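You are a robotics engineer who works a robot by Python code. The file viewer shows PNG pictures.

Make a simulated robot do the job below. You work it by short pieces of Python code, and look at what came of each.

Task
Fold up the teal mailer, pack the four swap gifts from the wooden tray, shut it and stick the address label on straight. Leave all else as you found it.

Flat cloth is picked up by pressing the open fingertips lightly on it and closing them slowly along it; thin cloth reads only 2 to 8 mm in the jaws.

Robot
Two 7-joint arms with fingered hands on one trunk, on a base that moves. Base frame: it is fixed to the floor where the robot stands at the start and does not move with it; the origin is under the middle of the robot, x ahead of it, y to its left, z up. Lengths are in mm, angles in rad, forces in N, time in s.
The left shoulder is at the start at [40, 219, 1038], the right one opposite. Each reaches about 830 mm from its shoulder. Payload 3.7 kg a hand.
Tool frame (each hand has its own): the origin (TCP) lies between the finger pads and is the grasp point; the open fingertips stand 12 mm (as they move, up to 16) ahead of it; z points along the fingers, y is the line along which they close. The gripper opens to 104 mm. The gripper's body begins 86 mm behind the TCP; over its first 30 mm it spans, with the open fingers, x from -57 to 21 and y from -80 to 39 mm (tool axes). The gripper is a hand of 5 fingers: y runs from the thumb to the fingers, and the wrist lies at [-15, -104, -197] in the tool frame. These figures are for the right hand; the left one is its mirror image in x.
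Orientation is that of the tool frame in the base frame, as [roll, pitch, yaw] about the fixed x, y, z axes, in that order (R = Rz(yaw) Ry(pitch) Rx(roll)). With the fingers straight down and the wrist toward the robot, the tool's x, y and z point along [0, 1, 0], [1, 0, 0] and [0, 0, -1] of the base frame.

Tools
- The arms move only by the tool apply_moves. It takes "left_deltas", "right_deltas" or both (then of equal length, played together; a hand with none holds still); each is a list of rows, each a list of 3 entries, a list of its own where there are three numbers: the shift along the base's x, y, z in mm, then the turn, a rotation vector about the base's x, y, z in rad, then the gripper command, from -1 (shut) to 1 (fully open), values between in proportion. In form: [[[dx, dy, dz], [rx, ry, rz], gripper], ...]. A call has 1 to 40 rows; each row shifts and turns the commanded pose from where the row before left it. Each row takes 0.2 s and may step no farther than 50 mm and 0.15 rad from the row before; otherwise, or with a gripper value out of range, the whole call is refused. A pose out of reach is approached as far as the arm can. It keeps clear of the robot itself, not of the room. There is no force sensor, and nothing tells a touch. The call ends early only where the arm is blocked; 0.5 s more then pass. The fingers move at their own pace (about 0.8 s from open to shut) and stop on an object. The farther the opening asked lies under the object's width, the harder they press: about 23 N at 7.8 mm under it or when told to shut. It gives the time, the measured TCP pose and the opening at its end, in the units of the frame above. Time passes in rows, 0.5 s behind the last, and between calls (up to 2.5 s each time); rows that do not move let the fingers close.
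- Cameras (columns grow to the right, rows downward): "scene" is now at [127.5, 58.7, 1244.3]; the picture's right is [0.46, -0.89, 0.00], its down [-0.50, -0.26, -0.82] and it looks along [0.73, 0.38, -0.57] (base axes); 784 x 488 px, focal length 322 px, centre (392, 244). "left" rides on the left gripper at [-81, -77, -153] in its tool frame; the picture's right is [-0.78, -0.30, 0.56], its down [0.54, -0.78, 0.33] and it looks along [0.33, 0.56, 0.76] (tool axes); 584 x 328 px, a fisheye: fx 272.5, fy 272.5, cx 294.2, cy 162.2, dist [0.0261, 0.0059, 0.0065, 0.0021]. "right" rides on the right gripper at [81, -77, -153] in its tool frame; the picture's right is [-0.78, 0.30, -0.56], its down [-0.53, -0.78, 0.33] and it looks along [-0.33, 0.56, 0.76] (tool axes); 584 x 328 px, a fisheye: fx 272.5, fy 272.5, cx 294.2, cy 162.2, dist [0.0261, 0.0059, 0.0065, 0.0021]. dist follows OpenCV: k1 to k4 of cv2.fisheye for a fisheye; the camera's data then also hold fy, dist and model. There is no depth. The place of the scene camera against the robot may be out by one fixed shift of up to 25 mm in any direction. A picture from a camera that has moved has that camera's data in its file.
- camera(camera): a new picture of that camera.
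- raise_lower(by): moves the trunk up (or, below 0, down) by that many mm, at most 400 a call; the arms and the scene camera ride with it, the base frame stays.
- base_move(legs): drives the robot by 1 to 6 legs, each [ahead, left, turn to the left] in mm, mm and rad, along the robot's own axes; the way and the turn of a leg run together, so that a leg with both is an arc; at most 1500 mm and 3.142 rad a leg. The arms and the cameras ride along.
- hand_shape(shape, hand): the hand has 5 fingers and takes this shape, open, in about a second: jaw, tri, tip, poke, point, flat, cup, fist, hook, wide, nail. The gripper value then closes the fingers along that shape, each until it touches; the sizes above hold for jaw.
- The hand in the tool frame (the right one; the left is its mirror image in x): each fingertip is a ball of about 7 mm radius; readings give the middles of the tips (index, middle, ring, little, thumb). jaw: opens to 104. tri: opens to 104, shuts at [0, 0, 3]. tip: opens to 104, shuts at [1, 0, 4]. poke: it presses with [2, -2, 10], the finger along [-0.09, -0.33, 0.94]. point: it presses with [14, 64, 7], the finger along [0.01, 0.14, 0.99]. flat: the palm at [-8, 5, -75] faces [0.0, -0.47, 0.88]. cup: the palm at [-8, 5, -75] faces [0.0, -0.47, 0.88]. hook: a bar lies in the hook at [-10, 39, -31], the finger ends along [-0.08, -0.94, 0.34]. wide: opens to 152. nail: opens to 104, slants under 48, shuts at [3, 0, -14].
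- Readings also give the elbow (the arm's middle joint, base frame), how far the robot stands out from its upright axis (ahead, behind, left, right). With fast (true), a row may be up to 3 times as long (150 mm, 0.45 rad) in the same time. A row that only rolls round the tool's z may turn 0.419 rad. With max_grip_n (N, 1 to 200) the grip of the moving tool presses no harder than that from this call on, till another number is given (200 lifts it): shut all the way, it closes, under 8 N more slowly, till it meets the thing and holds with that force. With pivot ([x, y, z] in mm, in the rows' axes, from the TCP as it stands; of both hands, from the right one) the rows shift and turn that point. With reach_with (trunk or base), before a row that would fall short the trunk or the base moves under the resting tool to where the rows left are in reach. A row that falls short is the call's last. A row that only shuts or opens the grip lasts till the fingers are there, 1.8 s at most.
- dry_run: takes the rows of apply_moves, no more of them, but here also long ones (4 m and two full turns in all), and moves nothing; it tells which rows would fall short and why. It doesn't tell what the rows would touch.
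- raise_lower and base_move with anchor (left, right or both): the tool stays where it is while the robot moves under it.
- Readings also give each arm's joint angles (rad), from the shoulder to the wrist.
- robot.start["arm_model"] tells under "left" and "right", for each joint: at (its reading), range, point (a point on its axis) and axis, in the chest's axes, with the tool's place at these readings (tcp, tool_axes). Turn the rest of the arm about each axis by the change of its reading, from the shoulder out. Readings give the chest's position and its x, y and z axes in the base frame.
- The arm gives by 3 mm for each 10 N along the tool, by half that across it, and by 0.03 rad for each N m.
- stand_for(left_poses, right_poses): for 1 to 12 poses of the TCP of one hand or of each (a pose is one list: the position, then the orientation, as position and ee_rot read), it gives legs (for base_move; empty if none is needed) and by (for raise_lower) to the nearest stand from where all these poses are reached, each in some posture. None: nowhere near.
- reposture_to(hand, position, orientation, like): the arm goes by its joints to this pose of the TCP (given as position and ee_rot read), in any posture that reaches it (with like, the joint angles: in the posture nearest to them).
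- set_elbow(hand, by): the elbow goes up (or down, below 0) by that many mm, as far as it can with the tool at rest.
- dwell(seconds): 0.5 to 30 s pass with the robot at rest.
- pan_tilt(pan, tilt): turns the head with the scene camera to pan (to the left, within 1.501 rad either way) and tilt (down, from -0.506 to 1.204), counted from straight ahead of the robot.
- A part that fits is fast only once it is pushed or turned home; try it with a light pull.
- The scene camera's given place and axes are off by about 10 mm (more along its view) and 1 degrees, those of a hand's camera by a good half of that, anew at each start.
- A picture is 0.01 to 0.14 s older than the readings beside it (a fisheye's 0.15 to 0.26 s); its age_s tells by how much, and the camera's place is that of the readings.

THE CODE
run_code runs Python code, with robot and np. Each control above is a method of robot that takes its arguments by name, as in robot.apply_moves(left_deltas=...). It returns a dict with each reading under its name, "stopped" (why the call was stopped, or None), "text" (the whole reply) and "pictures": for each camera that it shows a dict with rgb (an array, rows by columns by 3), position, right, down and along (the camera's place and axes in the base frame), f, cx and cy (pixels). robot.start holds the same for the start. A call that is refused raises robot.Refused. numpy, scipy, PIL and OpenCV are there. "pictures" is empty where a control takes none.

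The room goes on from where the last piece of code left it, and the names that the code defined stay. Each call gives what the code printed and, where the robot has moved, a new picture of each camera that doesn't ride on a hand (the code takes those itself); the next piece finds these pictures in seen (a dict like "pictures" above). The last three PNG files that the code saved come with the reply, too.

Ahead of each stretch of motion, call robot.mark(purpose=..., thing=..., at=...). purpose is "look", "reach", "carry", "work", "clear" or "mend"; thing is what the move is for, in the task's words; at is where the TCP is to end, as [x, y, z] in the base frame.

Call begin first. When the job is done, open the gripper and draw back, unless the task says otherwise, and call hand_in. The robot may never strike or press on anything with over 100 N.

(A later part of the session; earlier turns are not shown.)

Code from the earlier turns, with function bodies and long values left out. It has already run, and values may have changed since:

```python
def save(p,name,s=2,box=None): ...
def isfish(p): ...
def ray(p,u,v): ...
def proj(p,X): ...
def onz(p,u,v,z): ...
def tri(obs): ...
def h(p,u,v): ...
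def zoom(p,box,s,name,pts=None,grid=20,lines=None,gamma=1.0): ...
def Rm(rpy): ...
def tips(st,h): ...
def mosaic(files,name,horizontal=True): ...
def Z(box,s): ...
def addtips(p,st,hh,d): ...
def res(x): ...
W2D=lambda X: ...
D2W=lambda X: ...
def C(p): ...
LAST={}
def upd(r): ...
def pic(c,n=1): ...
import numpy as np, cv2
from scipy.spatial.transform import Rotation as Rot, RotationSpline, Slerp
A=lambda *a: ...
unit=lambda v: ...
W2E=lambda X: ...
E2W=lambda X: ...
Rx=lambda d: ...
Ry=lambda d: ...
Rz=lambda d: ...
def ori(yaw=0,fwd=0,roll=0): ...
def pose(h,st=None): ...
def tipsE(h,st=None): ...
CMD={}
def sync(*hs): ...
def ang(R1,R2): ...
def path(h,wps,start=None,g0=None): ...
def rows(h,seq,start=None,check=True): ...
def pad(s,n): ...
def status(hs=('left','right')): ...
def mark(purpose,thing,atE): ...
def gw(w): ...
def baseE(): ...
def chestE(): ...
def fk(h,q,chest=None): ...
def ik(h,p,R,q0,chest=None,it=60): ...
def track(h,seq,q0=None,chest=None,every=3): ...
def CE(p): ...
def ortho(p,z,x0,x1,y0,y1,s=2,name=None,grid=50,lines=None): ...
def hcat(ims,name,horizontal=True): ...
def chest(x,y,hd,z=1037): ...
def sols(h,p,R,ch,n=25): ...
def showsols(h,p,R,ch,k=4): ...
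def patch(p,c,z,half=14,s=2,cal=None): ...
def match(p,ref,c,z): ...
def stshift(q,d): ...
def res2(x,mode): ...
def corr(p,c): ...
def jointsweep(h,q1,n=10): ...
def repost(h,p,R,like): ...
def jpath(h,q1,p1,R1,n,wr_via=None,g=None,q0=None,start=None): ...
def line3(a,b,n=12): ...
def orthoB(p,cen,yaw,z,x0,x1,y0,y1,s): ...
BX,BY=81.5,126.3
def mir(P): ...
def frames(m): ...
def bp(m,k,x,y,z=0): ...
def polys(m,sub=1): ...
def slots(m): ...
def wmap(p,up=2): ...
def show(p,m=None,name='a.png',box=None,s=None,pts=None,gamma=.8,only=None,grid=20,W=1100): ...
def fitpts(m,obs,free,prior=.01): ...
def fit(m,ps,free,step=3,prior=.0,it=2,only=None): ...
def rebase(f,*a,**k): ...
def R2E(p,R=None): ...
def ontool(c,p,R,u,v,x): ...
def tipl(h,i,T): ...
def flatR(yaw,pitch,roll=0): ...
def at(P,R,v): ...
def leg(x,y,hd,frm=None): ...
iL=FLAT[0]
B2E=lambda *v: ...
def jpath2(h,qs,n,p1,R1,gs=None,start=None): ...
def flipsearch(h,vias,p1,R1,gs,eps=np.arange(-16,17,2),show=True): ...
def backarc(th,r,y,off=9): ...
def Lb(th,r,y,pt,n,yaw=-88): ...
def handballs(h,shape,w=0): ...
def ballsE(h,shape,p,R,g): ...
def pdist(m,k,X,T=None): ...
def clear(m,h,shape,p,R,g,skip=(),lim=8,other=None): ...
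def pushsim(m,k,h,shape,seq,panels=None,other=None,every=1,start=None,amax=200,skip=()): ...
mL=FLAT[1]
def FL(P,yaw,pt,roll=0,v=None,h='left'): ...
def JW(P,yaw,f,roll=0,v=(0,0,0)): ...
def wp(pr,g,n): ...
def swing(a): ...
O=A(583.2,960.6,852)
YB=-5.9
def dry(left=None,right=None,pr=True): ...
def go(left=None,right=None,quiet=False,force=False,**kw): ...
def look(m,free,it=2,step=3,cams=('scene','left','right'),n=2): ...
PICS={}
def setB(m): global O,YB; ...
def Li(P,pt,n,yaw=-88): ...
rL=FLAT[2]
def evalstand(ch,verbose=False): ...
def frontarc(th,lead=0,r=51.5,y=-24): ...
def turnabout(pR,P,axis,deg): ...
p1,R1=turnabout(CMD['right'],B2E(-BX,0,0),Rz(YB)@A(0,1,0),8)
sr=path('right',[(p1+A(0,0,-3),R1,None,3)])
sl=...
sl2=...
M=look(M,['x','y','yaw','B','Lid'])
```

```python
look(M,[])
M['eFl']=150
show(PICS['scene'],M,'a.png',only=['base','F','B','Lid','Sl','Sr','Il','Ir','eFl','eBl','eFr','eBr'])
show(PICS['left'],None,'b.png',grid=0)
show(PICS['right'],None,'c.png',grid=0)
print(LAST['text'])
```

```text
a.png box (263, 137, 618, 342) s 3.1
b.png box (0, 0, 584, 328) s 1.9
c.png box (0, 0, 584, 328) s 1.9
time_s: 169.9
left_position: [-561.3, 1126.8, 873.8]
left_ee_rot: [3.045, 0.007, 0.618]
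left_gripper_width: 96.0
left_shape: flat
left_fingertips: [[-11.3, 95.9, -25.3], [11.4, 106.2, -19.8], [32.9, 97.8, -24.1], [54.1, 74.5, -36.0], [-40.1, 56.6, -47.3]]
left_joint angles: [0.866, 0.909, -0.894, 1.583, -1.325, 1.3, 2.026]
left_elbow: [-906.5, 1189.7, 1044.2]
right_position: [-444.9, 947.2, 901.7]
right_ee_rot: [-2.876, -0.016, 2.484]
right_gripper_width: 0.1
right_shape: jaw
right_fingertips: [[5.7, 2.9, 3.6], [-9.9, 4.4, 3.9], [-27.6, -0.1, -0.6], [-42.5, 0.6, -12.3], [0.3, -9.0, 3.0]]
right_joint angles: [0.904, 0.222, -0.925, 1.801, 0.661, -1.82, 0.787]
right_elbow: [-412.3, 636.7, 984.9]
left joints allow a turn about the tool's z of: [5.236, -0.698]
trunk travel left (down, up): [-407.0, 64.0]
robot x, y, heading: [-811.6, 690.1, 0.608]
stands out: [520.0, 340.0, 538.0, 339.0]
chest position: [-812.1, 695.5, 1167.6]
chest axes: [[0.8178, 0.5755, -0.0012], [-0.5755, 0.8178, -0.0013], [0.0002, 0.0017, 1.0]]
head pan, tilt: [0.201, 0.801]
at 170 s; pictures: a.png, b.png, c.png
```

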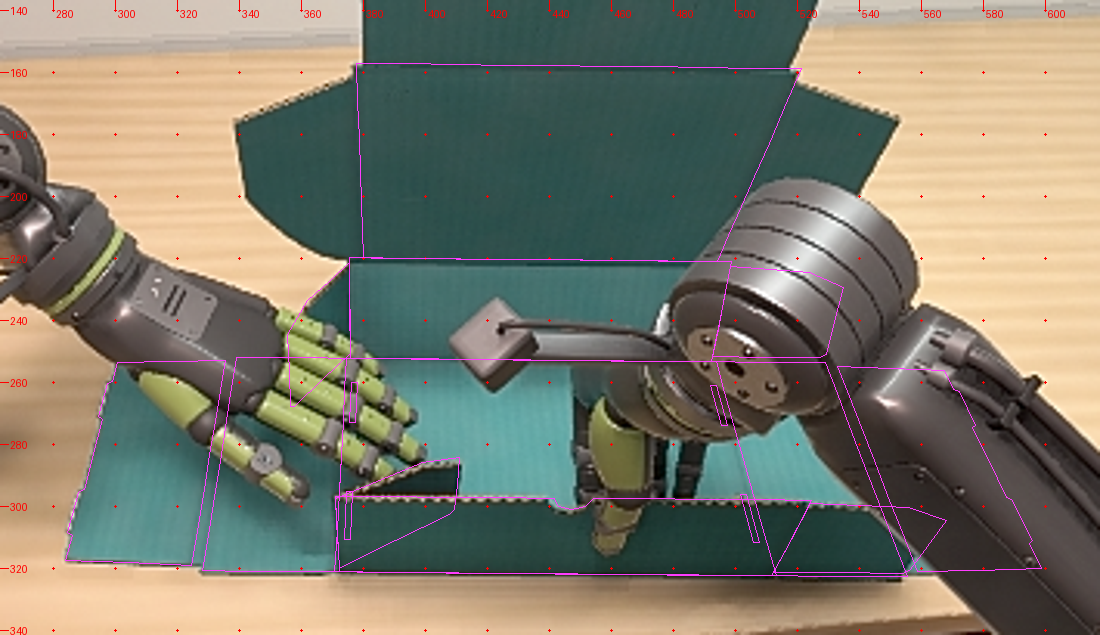

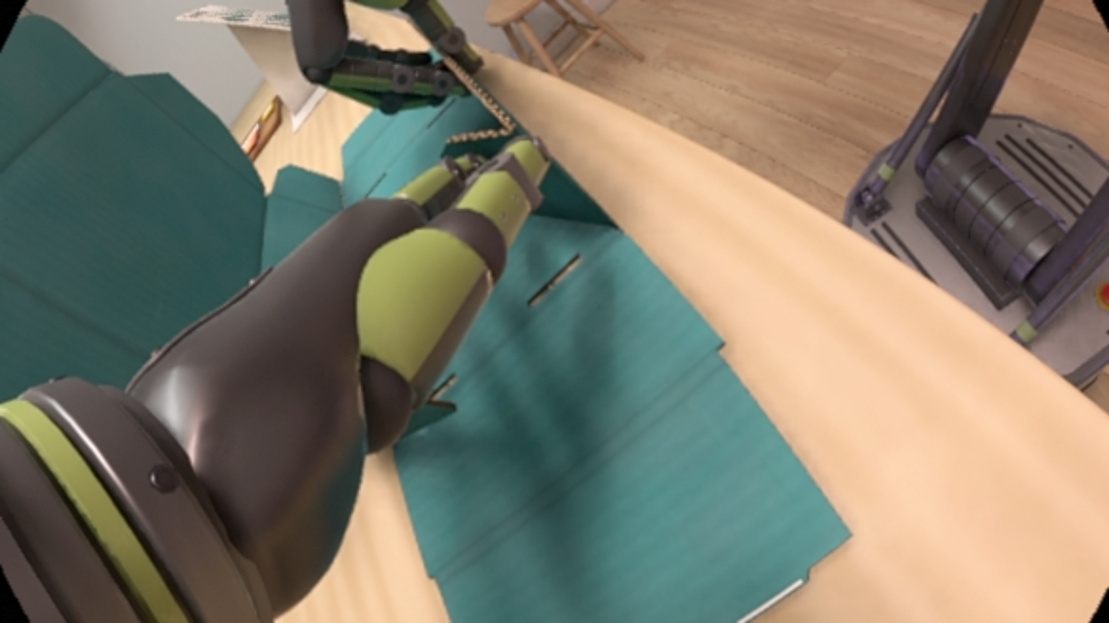

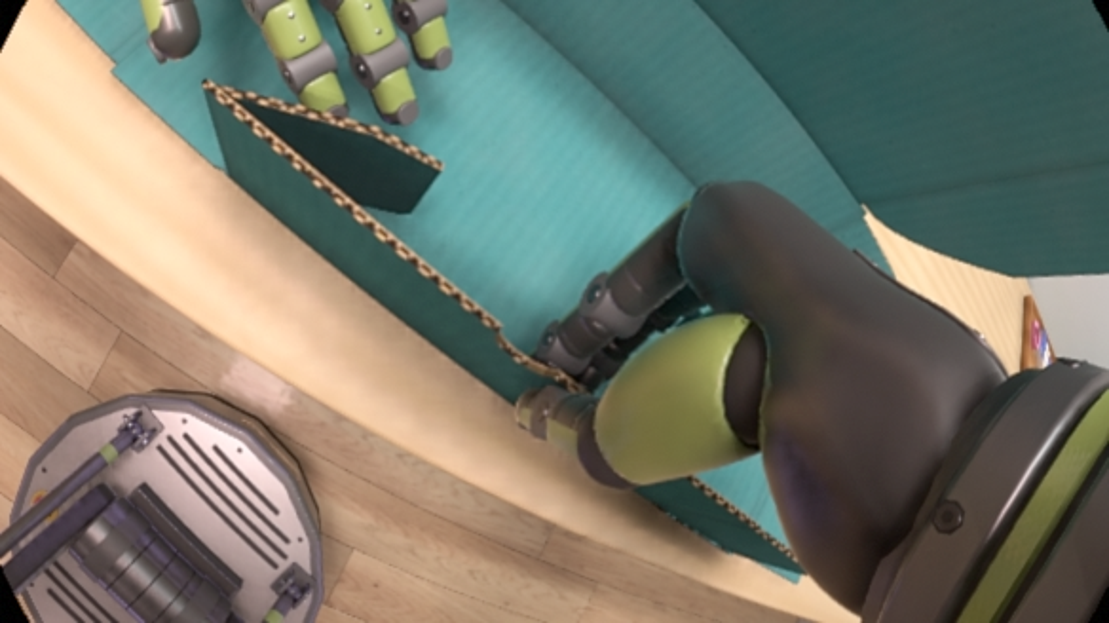

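```python
setB(M)
def E2B(X): return (A(X)-O)@Rz(YB)
print(E2B(tipsE('left')).round(1)); print(E2B(tipsE('right')).round(1))
# heights of flat tips for several attitudes
for yaw,pt,ro in((-85,-22,0),(-80,-22,-6),(-80,-22,6),(-75,-25,0),(-85,-18,0)):
    p,R=FL((-45,262,6.5),yaw,pt,ro)
    X=p+A(LAST['left_fingertips'])@R.T
    print(yaw,pt,ro,E2B(X).round(0).tolist(),clear(dict(M,z=1500),'left','flat',p,R,1,lim=25))
W=[Li((-45,150,52),-33,3,-97),wp(FL((-40,225,48),-90,-28),1,3),wp(FL((-45,297,26),-85,-24),1,3),wp(FL((-45,300,8),-85,-22),1,2),wp(FL((-45,262,6.5),-85,-22),1,3)]
sl=path('left',W); track('left',sl,every=2)
m=dict(M,eFl=75)
for i,(p,R,g) in enumerate(sl): print(i,E2B(p+R@mL).round(0),clear(m,'left','flat',p,R,g,other=('right','jaw',*CMD['right'],-1)))
```

```text
[[-55.3  97.6  56.3]
 [-35.3  82.5  51.7]
 [-12.5  86.7  55. ]
 [ 13.3 106.3  64.4]
 [-75.1 143.8  74.6]]
[[-76.6 -15.2  45.6]
 [-73.8 -30.6  44.6]
 [-75.3 -48.6  49.9]
 [-70.2 -63.2  60.7]
 [-87.4 -21.6  49.2]]
-85 -22 0 [[-67.0, 272.0, 9.0], [-43.0, 262.0, 7.0], [-23.0, 274.0, 9.0], [-4.0, 301.0, 13.0], [-99.0, 314.0, 18.0]] ['desk-index -1']
-80 -22 -6 [[-68.0, 269.0, 11.0], [-43.0, 263.0, 7.0], [-24.0, 276.0, 7.0], [-9.0, 306.0, 8.0], [-104.0, 307.0, 23.0]] ['desk-little -0']
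-80 -22 6 [[-67.0, 271.0, 7.0], [-43.0, 263.0, 8.0], [-24.0, 275.0, 11.0], [-7.0, 303.0, 17.0], [-103.0, 311.0, 13.0]] ['desk-index -3']
-75 -25 0 [[-68.0, 268.0, 10.0], [-43.0, 263.0, 7.0], [-25.0, 277.0, 9.0], [-11.0, 307.0, 15.0], [-107.0, 303.0, 21.0]] ['desk-index -0']
-85 -18 0 [[-67.0, 272.0, 9.0], [-43.0, 263.0, 7.0], [-23.0, 274.0, 8.0], [-4.0, 302.0, 10.0], [-99.0, 314.0, 14.0]] ['desk-index -2']
1 [ 571. 1155.  872.] elb [ 390. 1460. 1049.] wr [ 617. 1275. 1055.] q [0.81, 0.99, -0.85, 1.58, -1.27, 1.27, 1.97] margin 0.73 j6 
3 [ 567. 1203.  869.] elb [ 362. 1494. 1062.] wr [ 607. 1333. 1047.] q [0.7, 1.12, -0.79, 1.59, -1.15, 1.22, 1.88] margin 0.78 j6 
5 [ 554. 1266.  858.] elb [ 324. 1530. 1089.] wr [ 584. 1408. 1028.] q [0.5, 1.29, -0.72, 1.58, -0.94, 1.14, 1.68] margin 0.86 j6 
7 [ 549. 1322.  840.] elb [ 305. 1544. 1106.] wr [ 571. 1474. 1003.] q [0.35, 1.38, -0.69, 1.47, -0.73, 1.14, 1.45] margin 0.87 j6 
9 [ 548. 1335.  817.] elb [ 303. 1542. 1095.] wr [ 566. 1494.  973.] q [0.29, 1.35, -0.69, 1.38, -0.66, 1.15, 1.34] margin 0.86 j6 
11 [ 547. 1330.  807.] elb [ 304. 1539. 1087.] wr [ 565. 1492.  961.] q [0.28, 1.33, -0.69, 1.36, -0.66, 1.15, 1.32] margin 0.86 j6 
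13 [ 544. 1298.  807.] elb [ 306. 1537. 1082.] wr [ 562. 1459.  960.] q [0.3, 1.31, -0.71, 1.45, -0.7, 1.06, 1.39] margin 0.94 j6 
0 [-30.  95.  51.] ['eFl-index -6', 'eBl-little 7']
1 [-27. 113.  52.] ['eFl-index -7', 'eBl-little 1']
2 [-26. 134.  52.] ['eFl-middle -6', 'eBl-little -0']
3 [-29. 162.  53.] []
4 [-35. 194.  51.] []
5 [-40. 225.  48.] []
6 [-43. 255.  42.] []
7 [-45. 283.  34.] []
8 [-45. 297.  26.] []
9 [-45. 299.  15.] ['desk-index 7']
10 [-45. 300.   8.] ['desk-index 0']
11 [-45. 295.   7.] ['Il-middle 6', 'desk-index -0']
12 [-45. 281.   7.] ['Il-middle -0', 'desk-index -1']
13 [-45. 262.   6.] ['Il-index -3', 'desk-index -1']
at 170 s; pictures: none, as the robot has not moved
```

```python
R0=(CMD['right'][0].copy(),CMD['right'][1].copy())   # pressed-down pinch pose
W=[Li((-54,150,52),-33,3,-97),wp(FL((-42,225,50),-90,-28),1,2),wp(FL((-45,300,38),-85,-24),1,3),wp(FL((-45,303,9.5),-84,-22,-3),1,3)]
sl=path('left',W)
up=turnabout((R0[0]+A(0,0,26),R0[1]),B2E(-BX,-24,72),Rz(YB)@A(1,0,0),2.0)
sr=[(R0[0],R0[1],-1)]*7+path('right',[wp(up,-1,4)])
mark('reach','teal mailer: left side flap',sl[-1][0])
go(sl,sr)
look(M,[])
m=fit(dict(M,z=863,pitch=7.5,eFl=75,F=84),list(PICS.values()),['z','pitch','roll','x','y','yaw','B','Lid'])
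show(PICS['scene'],m,'a.png'); show(PICS['left'],m,'b.png',box=(0,0,584,328),grid=0); show(PICS['right'],m,'c.png',box=(0,0,584,328),grid=0)
```

```text
left at [ 542.1 1339.9  811.2] err [-0.2  1.8  0.8] rot err [ 0.   0.3 -0.3] w 96.0 elbow [ 300. 1544. 1097.] q [0.29, 1.35, -0.72, 1.36, -0.62, 1.15, 1.35]
right at [489.3 922.  924.9] err [-0.1 -0.8  1. ] rot err [-0.3 -0.  -0.2] w 0.1 elbow [ 267.  705. 1004.] q [0.97, 0.25, -0.94, 1.82, 0.76, -1.82, 0.83]
{'z': 859.9, 'pitch': 7.1, 'roll': 0.1, 'x': 567.7, 'y': 938.3, 'yaw': -5.5, 'B': 74.1, 'Lid': 21.6}
a.png box (261, 89, 623, 337) s 3.0
b.png box (0, 0, 584, 328) s 1.9
c.png box (0, 0, 584, 328) s 1.9
at 173 s; pictures: scene, a.png, b.png, c.png
```

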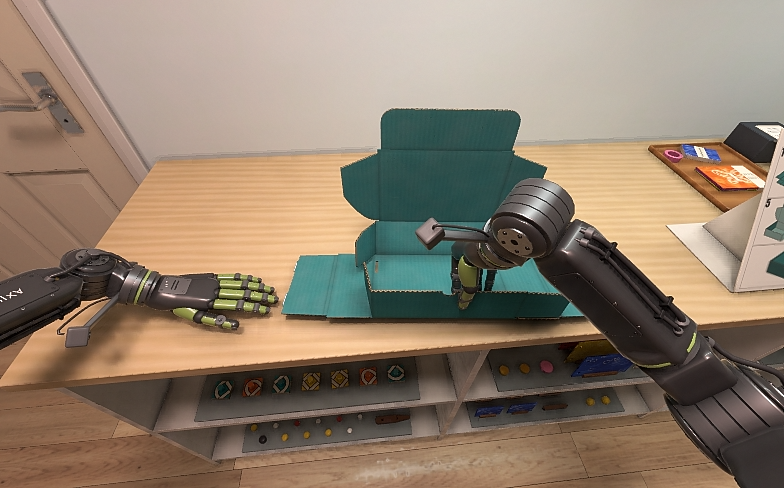

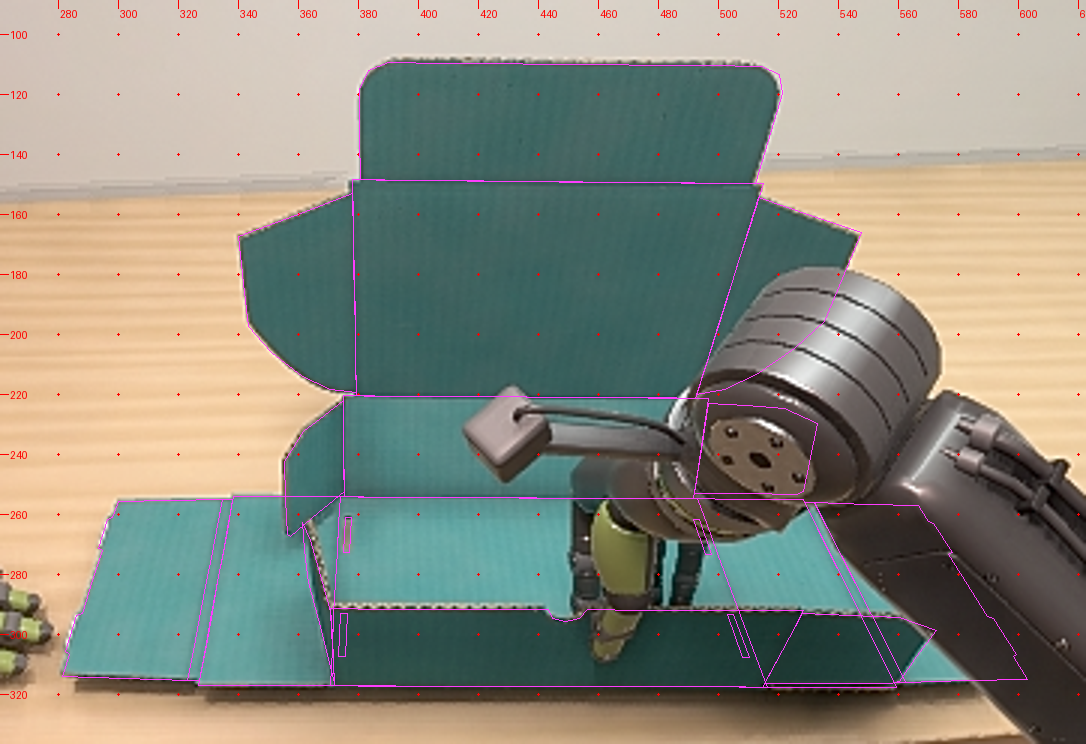

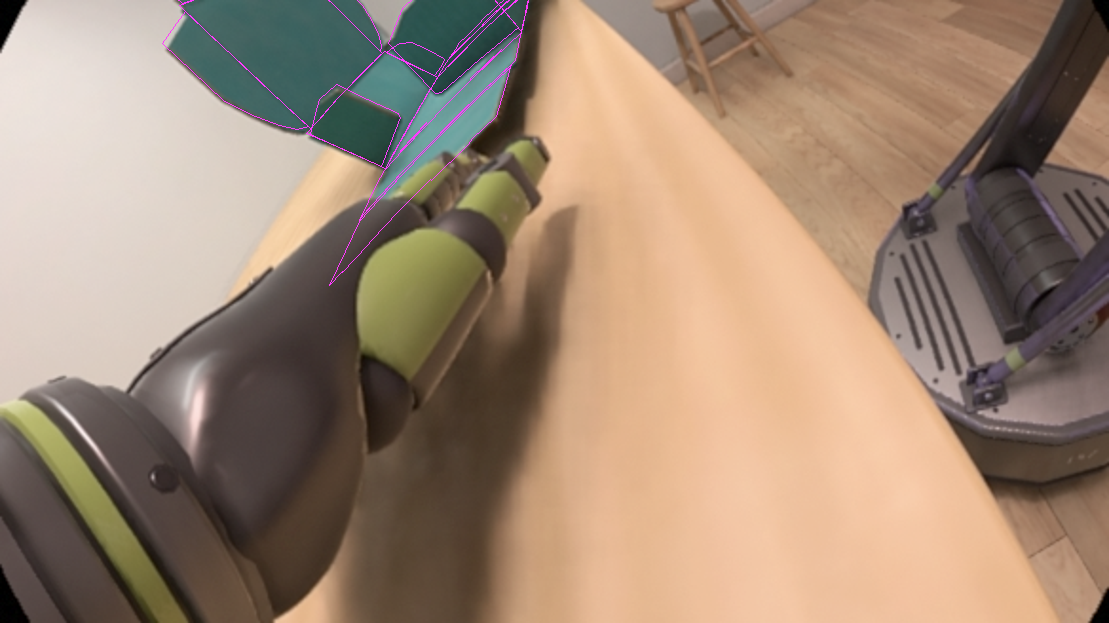

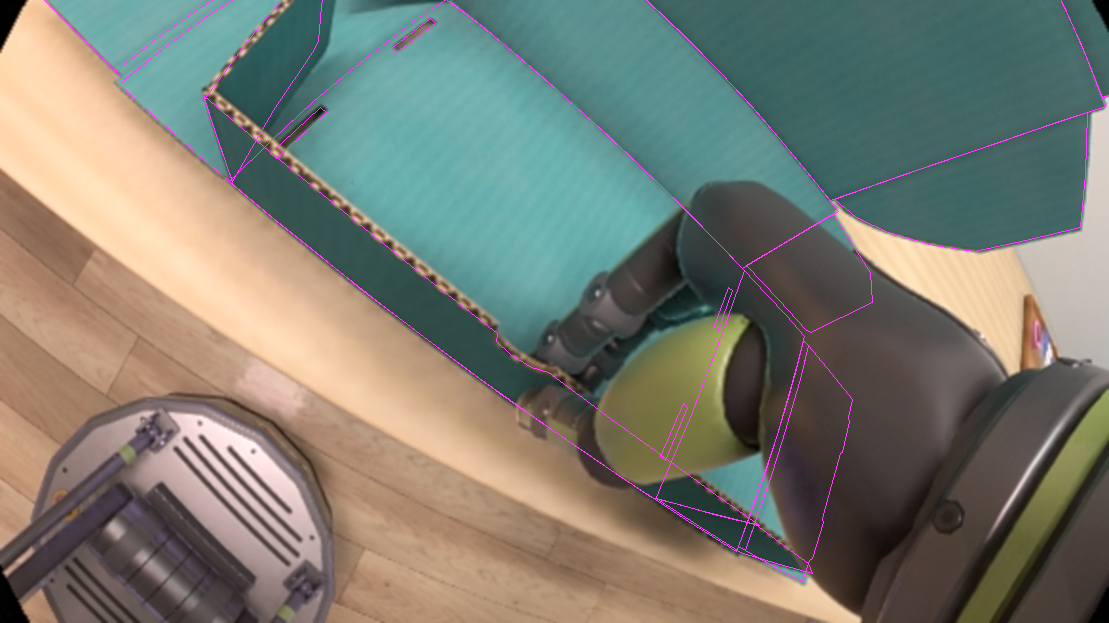

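```python
def sarc(s,r=134,x=-46,pt=-23,yaw=-85,ro=-2):
    t=np.radians(s); return FL((x,126.3+r*np.cos(t)+9*np.sin(t),r*np.sin(t)-9*np.cos(t)),yaw,pt,ro)
W=[wp(FL((-46,296,6.8),-84,-22,-3),1,2),wp(FL((-46,259,7),-84,-22,-3),1,3),wp(sarc(10),1,2),wp(sarc(16),1,3),wp(sarc(30),1,3),wp(sarc(45),1,3)]
sl=path('left',W)
up2=(up[0]+A(0,0,7),up[1])
sr=path('right',[wp(up2,-1,2),wp(up2,-1,3),wp((R0[0]+A(0,0,6),R0[1]),-1,3),wp(R0,-1,2)])
mark('work','teal mailer: raise the left side wall',sl[-1][0])
go(sl,sr)
look(M,[])
m=fit(dict(M,eFl=78,Sl=45),list(PICS.values()),['Sl','x','y','yaw','B','Lid','roll','pitch','z'])
show(PICS['scene'],m,'a.png'); show(PICS['left'],m,'b.png',box=(0,0,584,328),grid=0); show(PICS['right'],m,'c.png',box=(0,0,584,328),grid=0)
```

```text
left at [ 536.2 1266.4  892.1] err [-0.3  2.2  1.4] rot err [0.1 0.1 0.2] w 96.0 elbow [ 303. 1549. 1128.] q [0.41, 1.44, -0.69, 1.7, -0.74, 1.02, 1.69]
right at [491.1 925.2 901.3] err [1.7 2.5 3.4] rot err [ 0.2 -1.  -0.4] w 0.1 elbow [ 268.  696. 1006.] q [0.98, 0.27, -1.03, 1.8, 0.74, -1.75, 0.87]
{'Sl': 45.5, 'x': 571.5, 'y': 940.2, 'yaw': -5.3, 'B': 69.7, 'Lid': 24.8, 'roll': 0.7, 'pitch': 0.8, 'z': 851.4}
a.png box (277, 93, 615, 341) s 3.3
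b.png box (0, 0, 584, 328) s 1.9
c.png box (0, 0, 584, 328) s 1.9
at 176 s; pictures: scene, a.png, b.png, c.png
```

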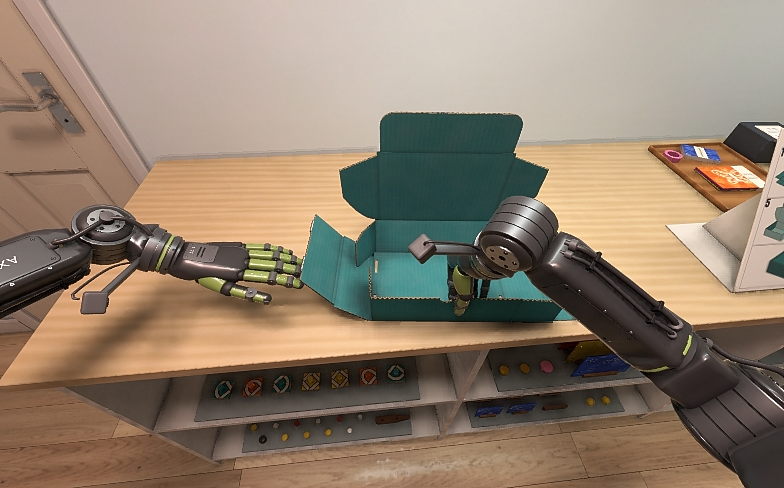

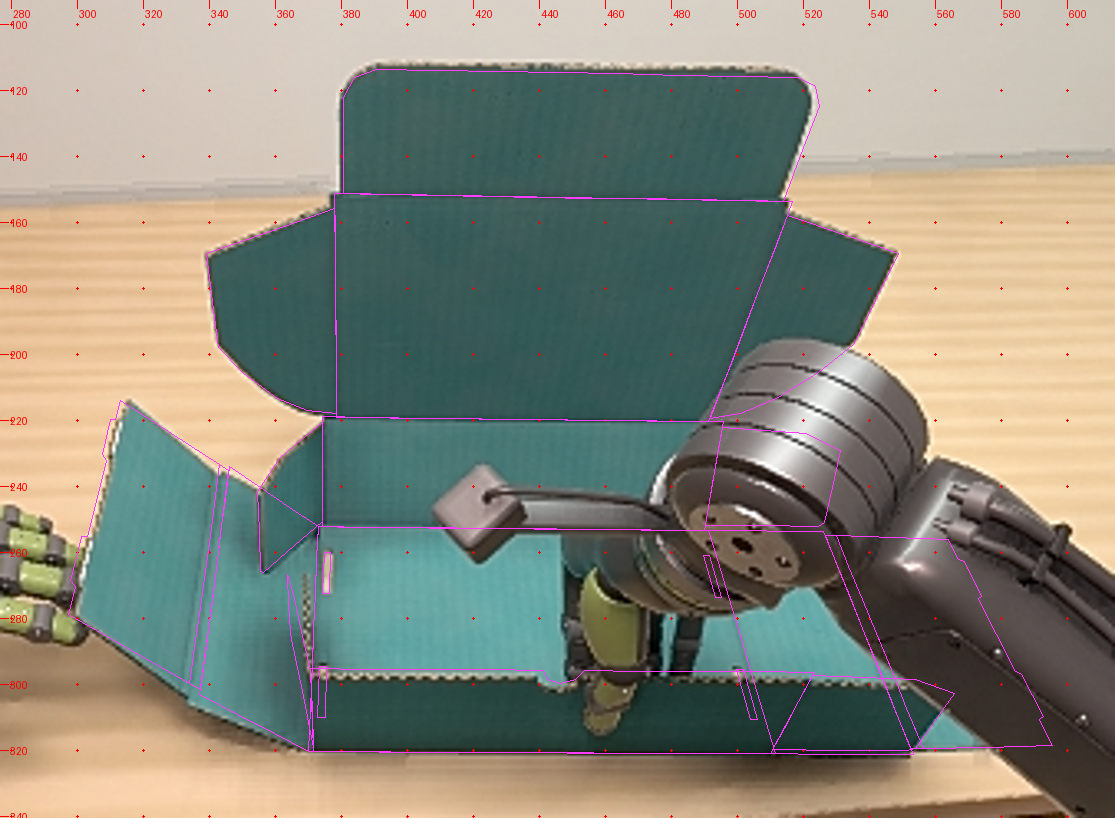

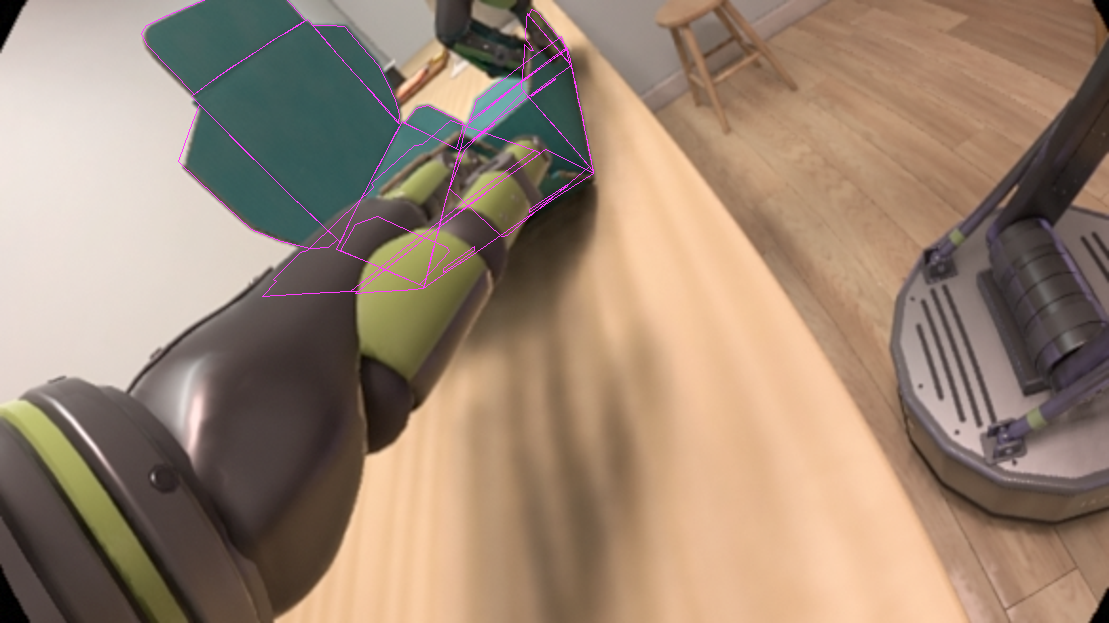

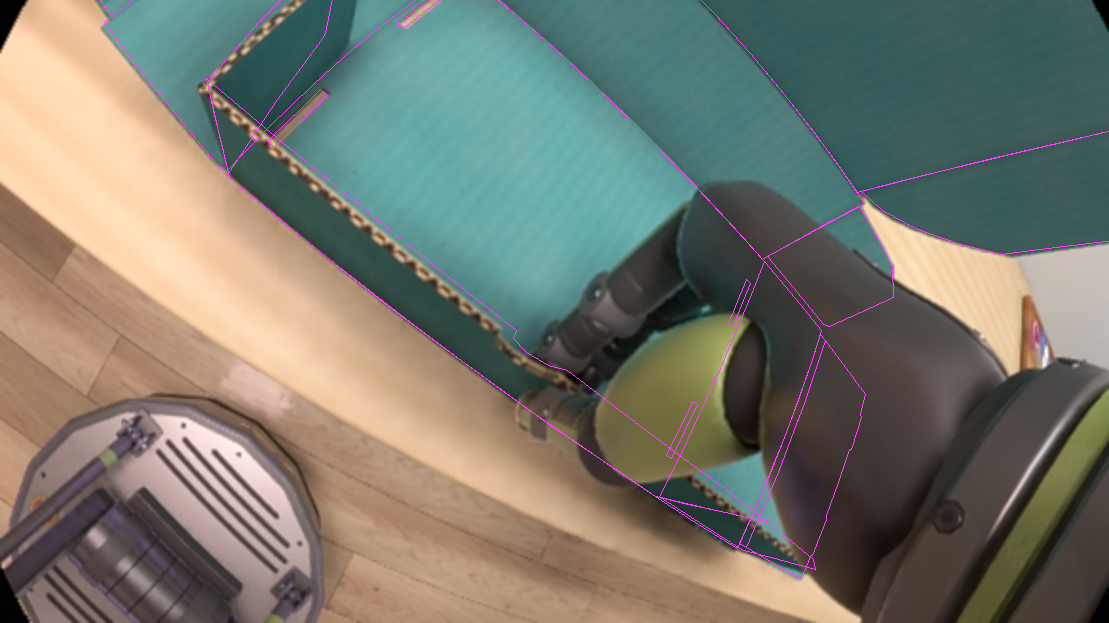

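```python
m=fit(dict(M,eFl=86,Sl=42,Pl=4,F=87,x=571,y=939,yaw=-5.5),list(PICS.values()),['Sl','Pl','x','y','yaw','B','Lid','F'])
on=['base','F','Sl','Pl','Il','eFl','eBl']
show(PICS['scene'],m,'a.png',box=(290,205,410,330),only=on,grid=10); show(PICS['left'],m,'b.png',box=(220,0,340,120),only=on,grid=10); show(PICS['right'],m,'c.png',box=(40,0,260,130),only=on,grid=10)
print(E2B(tipsE('right')).round(1))
```

```text
{'Sl': 43.0, 'Pl': 7.3, 'x': 572.0, 'y': 940.7, 'yaw': -5.5, 'B': 71.0, 'Lid': 22.9, 'F': 88.1}
a.png box (290, 205, 410, 330) s 7.0
b.png box (220, 0, 340, 120) s 7.3
c.png box (40, 0, 260, 130) s 5.0
[[-73.6 -14.7  44.3]
 [-72.7 -31.   43.2]
 [-74.  -47.   50.9]
 [-68.9 -62.8  60.3]
 [-85.5 -21.8  48.3]]
at 176 s; pictures: a.png, b.png, c.png
```

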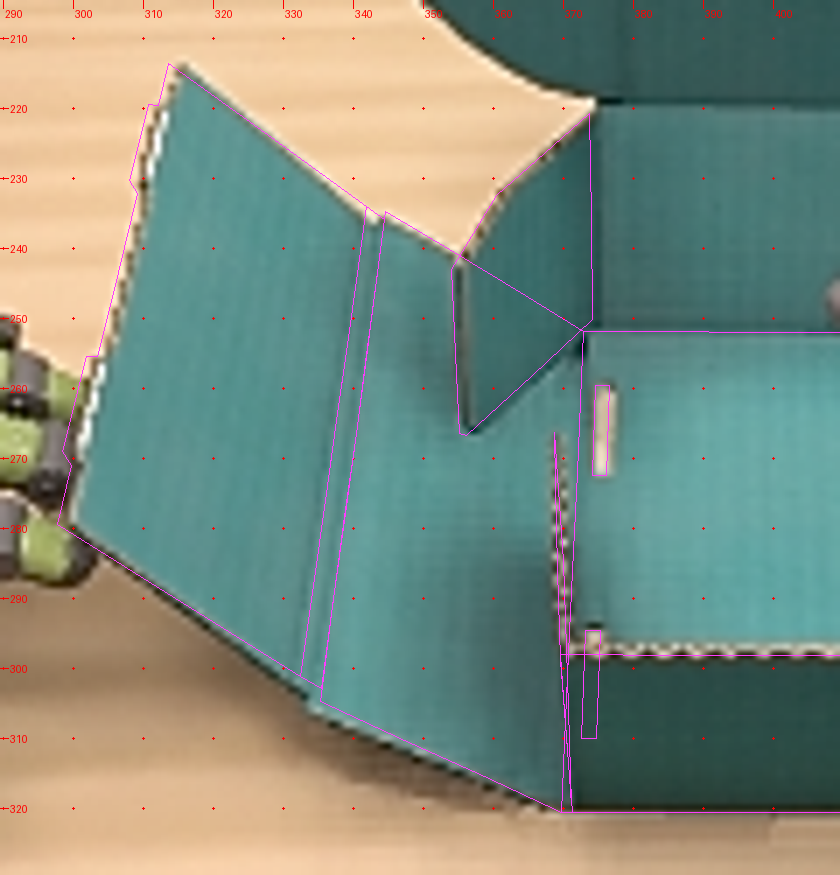

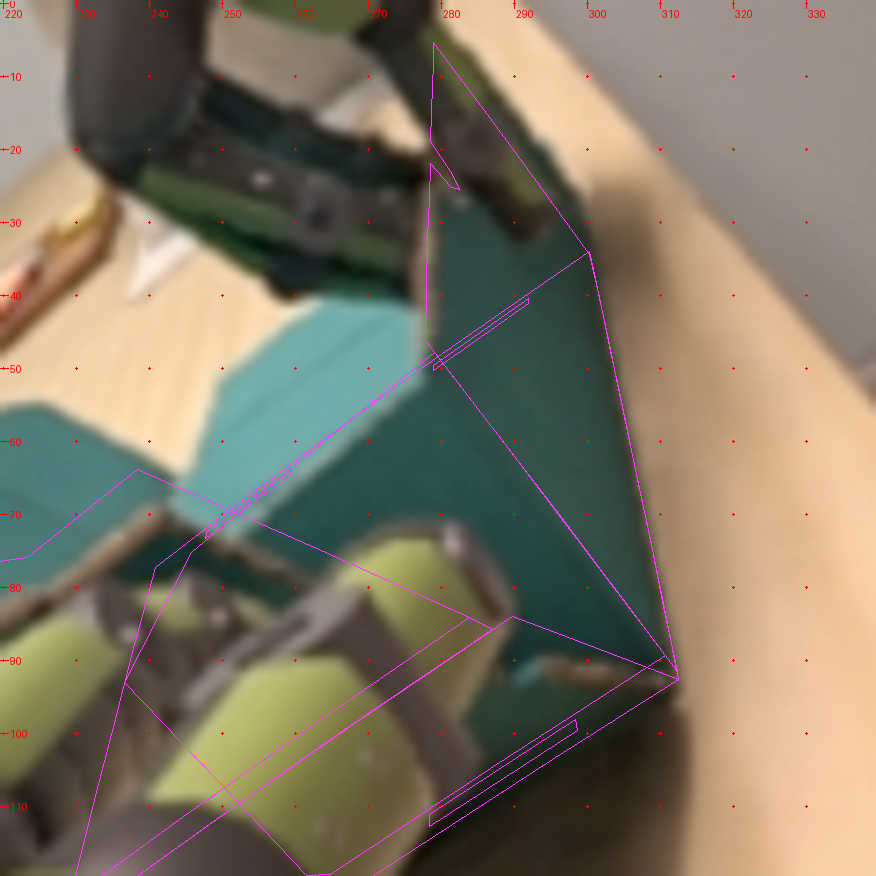

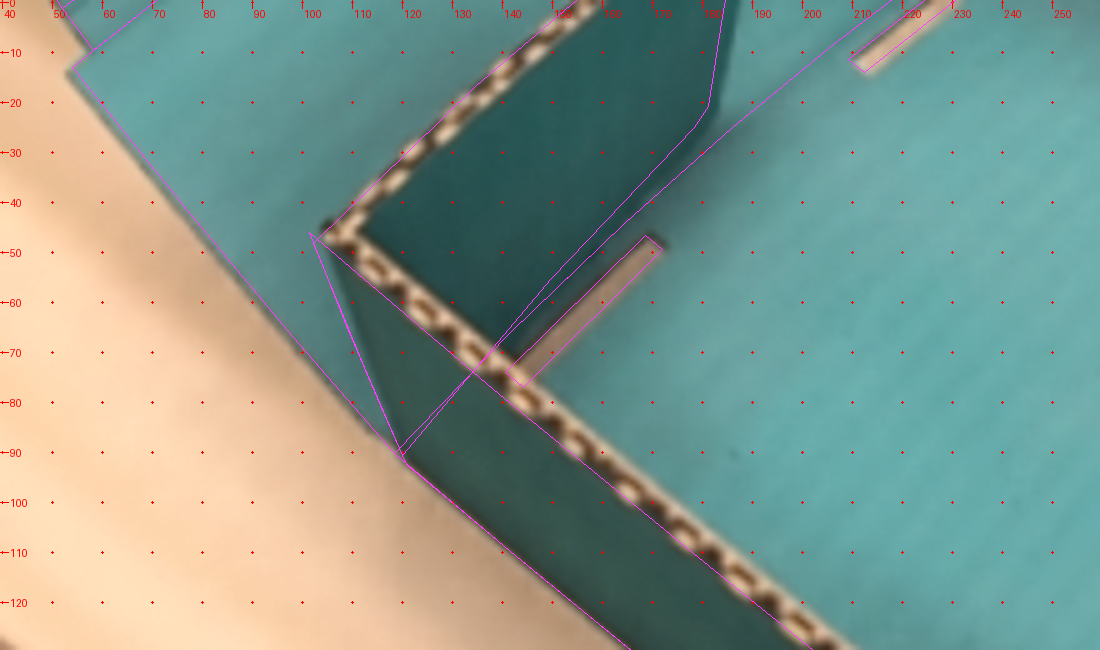

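```python
M=dict(m,x=571.7,y=939.6); setB(M)
R1=turnabout(R0,B2E(-BX,0,0),Rz(YB)@A(0,1,0),2.0)
sl=path('left',[wp(sarc(60,134),1,3),wp(sarc(75,133),1,3),wp(sarc(91,132),1,4)])
sr=path('right',[wp(R0,-1,3),wp(R1,-1,4)])
pushsim(dict(M,Pl=0),'Sl','left','flat',sl,panels=['Sl','Pl','Il'],other=('right','jaw',*R1,-1),every=3)
mark('work','teal mailer: raise the left side wall',sl[-1][0])
go(sl,sr)
look(M,[])
m=fit(dict(M,eFl=90,eBl=88,Sl=88,Pl=4,F=90),list(PICS.values()),['Sl','Pl','x','y','yaw','B','Lid','F'])
show(PICS['scene'],m,'a.png',box=(330,190,450,330),only=on,grid=10); show(PICS['left'],m,'b.png',box=(160,0,400,200),only=on,grid=10); show(PICS['right'],m,'c.png',box=(0,0,300,170),only=on,grid=10)
```

```text
0 Sl 51 Il by middle at (-46,260,-7) []
3 Sl 65 Il by middle at (-46,260,-6) []
6 Sl 80 Il by middle at (-46,259,-8) []
9 Sl 91 Il by middle at (-46,258,-6) []
left at [ 526.  1171.5  936.4] err [-1.  -0.4  1.9] rot err [0.  0.3 0.1] w 96.0 elbow [ 330. 1526. 1100.] q [0.61, 1.3, -0.71, 1.91, -1.03, 0.94, 2.15]
right at [492.1 924.5 900.1] err [1.2 1.9 2.3] rot err [-0.1 -0.8  0. ] w 0.1 elbow [ 266.  702. 1008.] q [1.0, 0.26, -1.02, 1.76, 0.78, -1.76, 0.84]
{'Sl': 85.3, 'Pl': 9.0, 'x': 572.2, 'y': 938.3, 'yaw': -5.9, 'B': 62.6, 'Lid': 26.4, 'F': 96.7}
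a.png box (330, 190, 450, 330) s 6.3
b.png box (160, 0, 400, 200) s 4.4
c.png box (0, 0, 300, 170) s 3.7
at 179 s; pictures: scene, a.png, b.png, c.png
```

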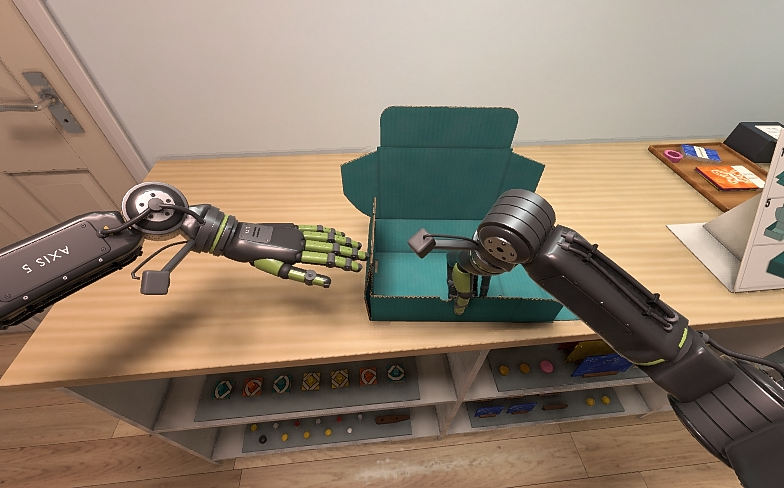

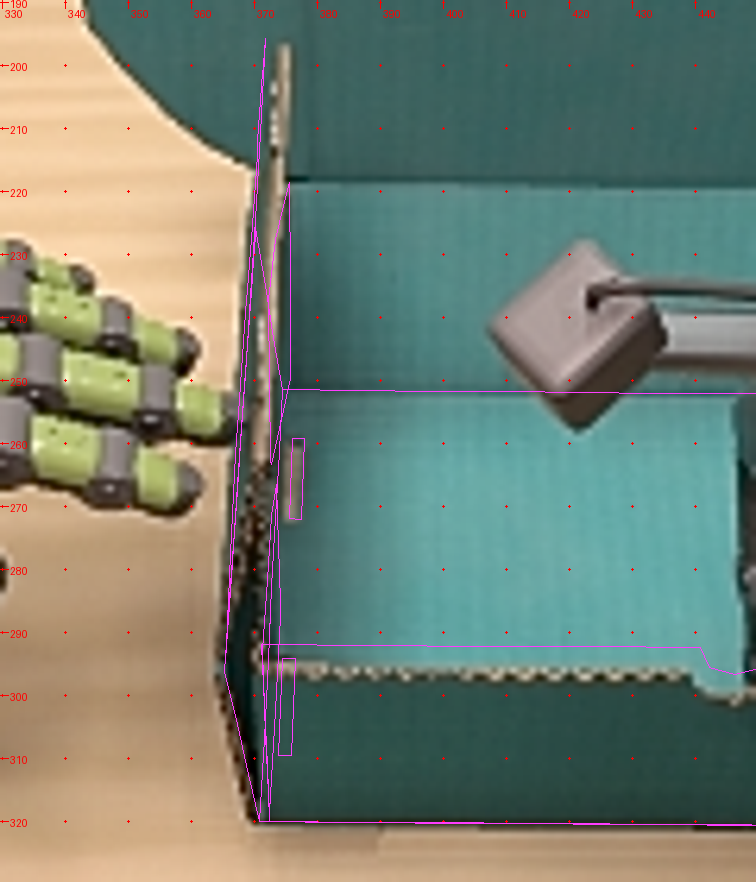

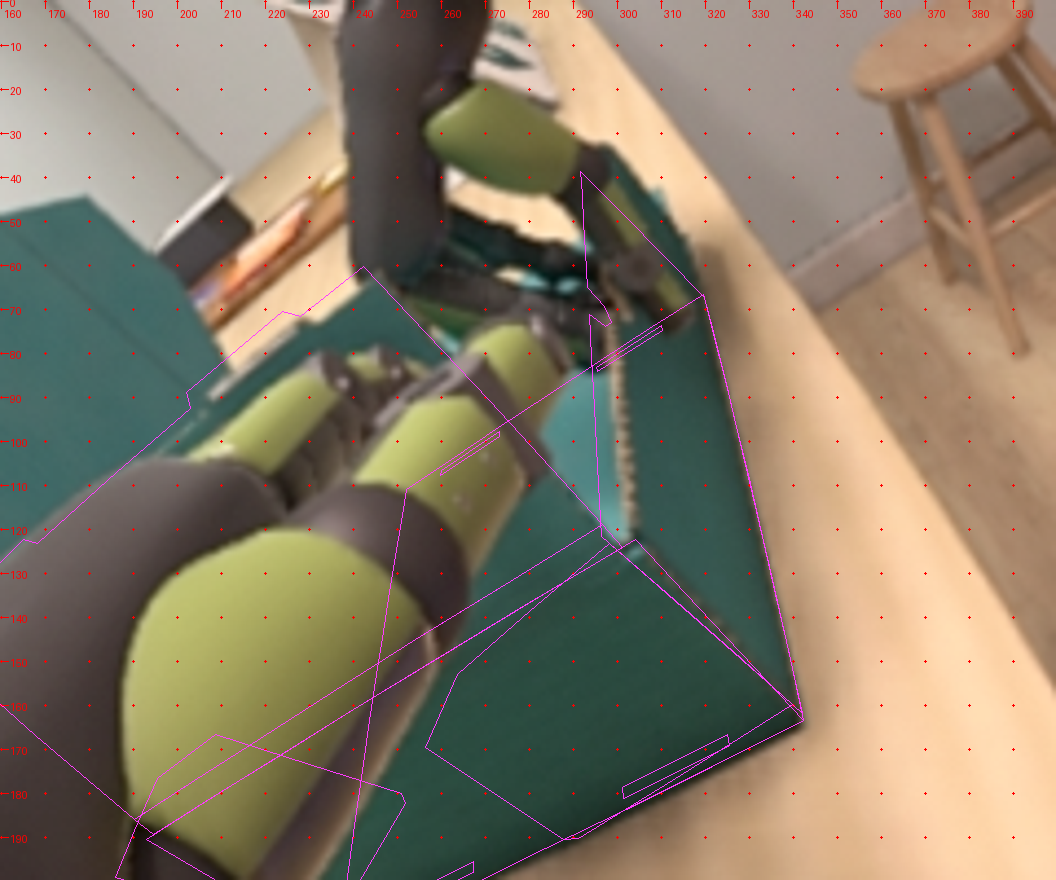

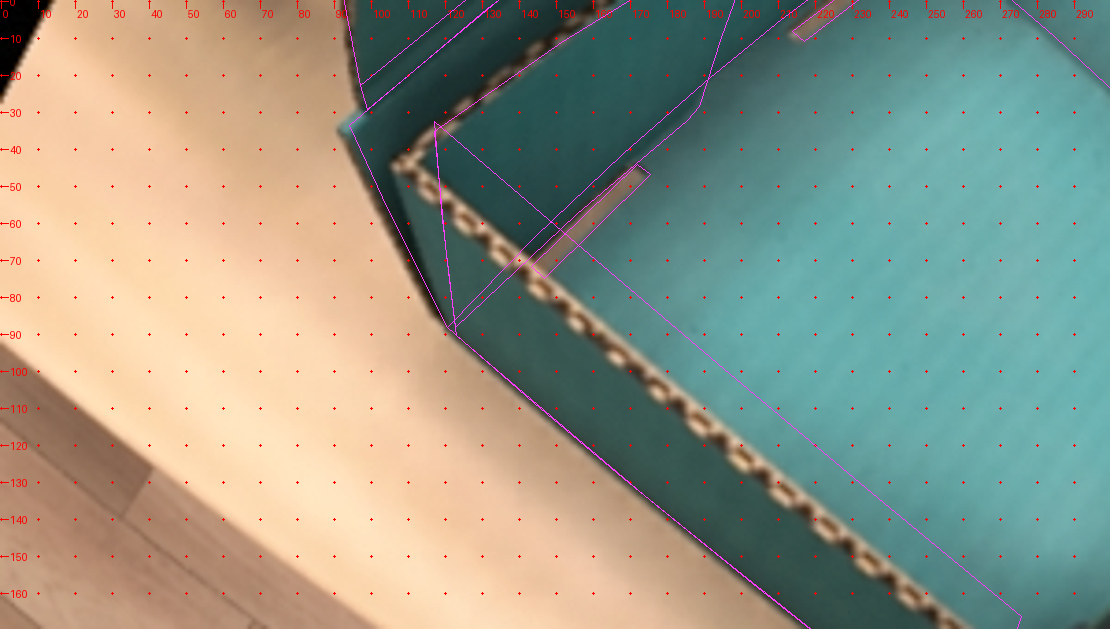

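```python
M=dict(m,F=90.5,Sl=84,Pl=8,Il=5,y=938.8); setB(M)
def iarc(ph,rho=55,x=-44,pt=None,yaw=-87,ro=-2,zc=77):
    t=np.radians(ph); pt=np.interp(ph,[0,60,90,120,140],[-23,-28,-36,-50,-62]) if pt is None else pt
    return FL((x,126.3-rho*np.sin(t)+9*np.cos(t),zc+rho*np.cos(t)+9*np.sin(t)),yaw,pt,ro)
sl=path('left',[wp(iarc(15),1,3),wp(iarc(35),1,3),wp(iarc(60),1,4)])
s2=path('left',[wp(iarc(80),1,3),wp(iarc(100),1,3),wp(iarc(125),1,4)],start=sl[-1][:2])
pushsim(dict(M,Sl=90,Pl=0,Il=0),'Pl','left','flat',sl+s2,panels=['Pl','Il'],other=('right','jaw',*R1,-1),every=3)
track('left',sl+s2,every=5)
mark('work','teal mailer: roll the left inner wall over',sl[-1][0])
go(sl)
look(M,[])
m=fit(dict(M,Sl=90,Pl=40,Il=20),list(PICS.values()),['x','y','yaw','B','Lid'])
show(PICS['scene'],m,'a.png',box=(330,190,450,330),only=on,grid=10); show(PICS['left'],m,'b.png',box=(160,0,400,200),only=on,grid=10); show(PICS['right'],m,'c.png',box=(0,0,300,170),only=on,grid=10)
```

```text
0 Pl 6 Il by middle at (-45,258,-8) []
3 Pl 21 Il by middle at (-44,258,-8) []
6 Pl 40 Il by middle at (-44,258,-7) []
9 Pl 59 Il by middle at (-44,258,-8) []
12 Pl 79 Il by middle at (-44,257,-8) []
15 Pl 99 Il by middle at (-44,256,-8) []
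18 Pl 119 Il by index at (-65,244,-8) []
19 Pl 131 Il by little at (-1,216,-8) ['Sl-little 5']
4 [ 532. 1149.  936.] elb [ 351. 1509. 1082.] wr [ 558. 1301. 1098.] q [0.7, 1.2, -0.75, 1.87, -1.14, 1.02, 2.23] margin 0.64 j4 
9 [ 530. 1126.  923.] elb [ 366. 1493. 1070.] wr [ 555. 1270. 1092.] q [0.75, 1.12, -0.81, 1.89, -1.27, 1.02, 2.34] margin 0.62 j4 
14 [ 529. 1120.  911.] elb [ 387. 1472. 1068.] wr [ 552. 1232. 1103.] q [0.87, 1.04, -0.9, 1.9, -1.47, 1.15, 2.53] margin 0.47 j7 
19 [ 529. 1127.  910.] elb [ 416. 1442. 1074.] wr [ 550. 1186. 1124.] q [1.02, 0.94, -1.01, 1.9, -1.64, 1.38, 2.71] margin 0.30 j7 
left at [ 528.2 1127.1  923.4] err [-1.3  1.2  0.3] rot err [-0.3  0.3 -0. ] w 96.0 elbow [ 364. 1495. 1072.] q [0.75, 1.13, -0.8, 1.9, -1.26, 1.02, 2.34]
{'x': 572.3, 'y': 938.5, 'yaw': -6.0, 'B': 62.6, 'Lid': 27.6}
a.png box (330, 190, 450, 330) s 6.3
b.png box (160, 0, 400, 200) s 4.4
c.png box (0, 0, 300, 170) s 3.7
at 181 s; pictures: scene, a.png, b.png, c.png
```

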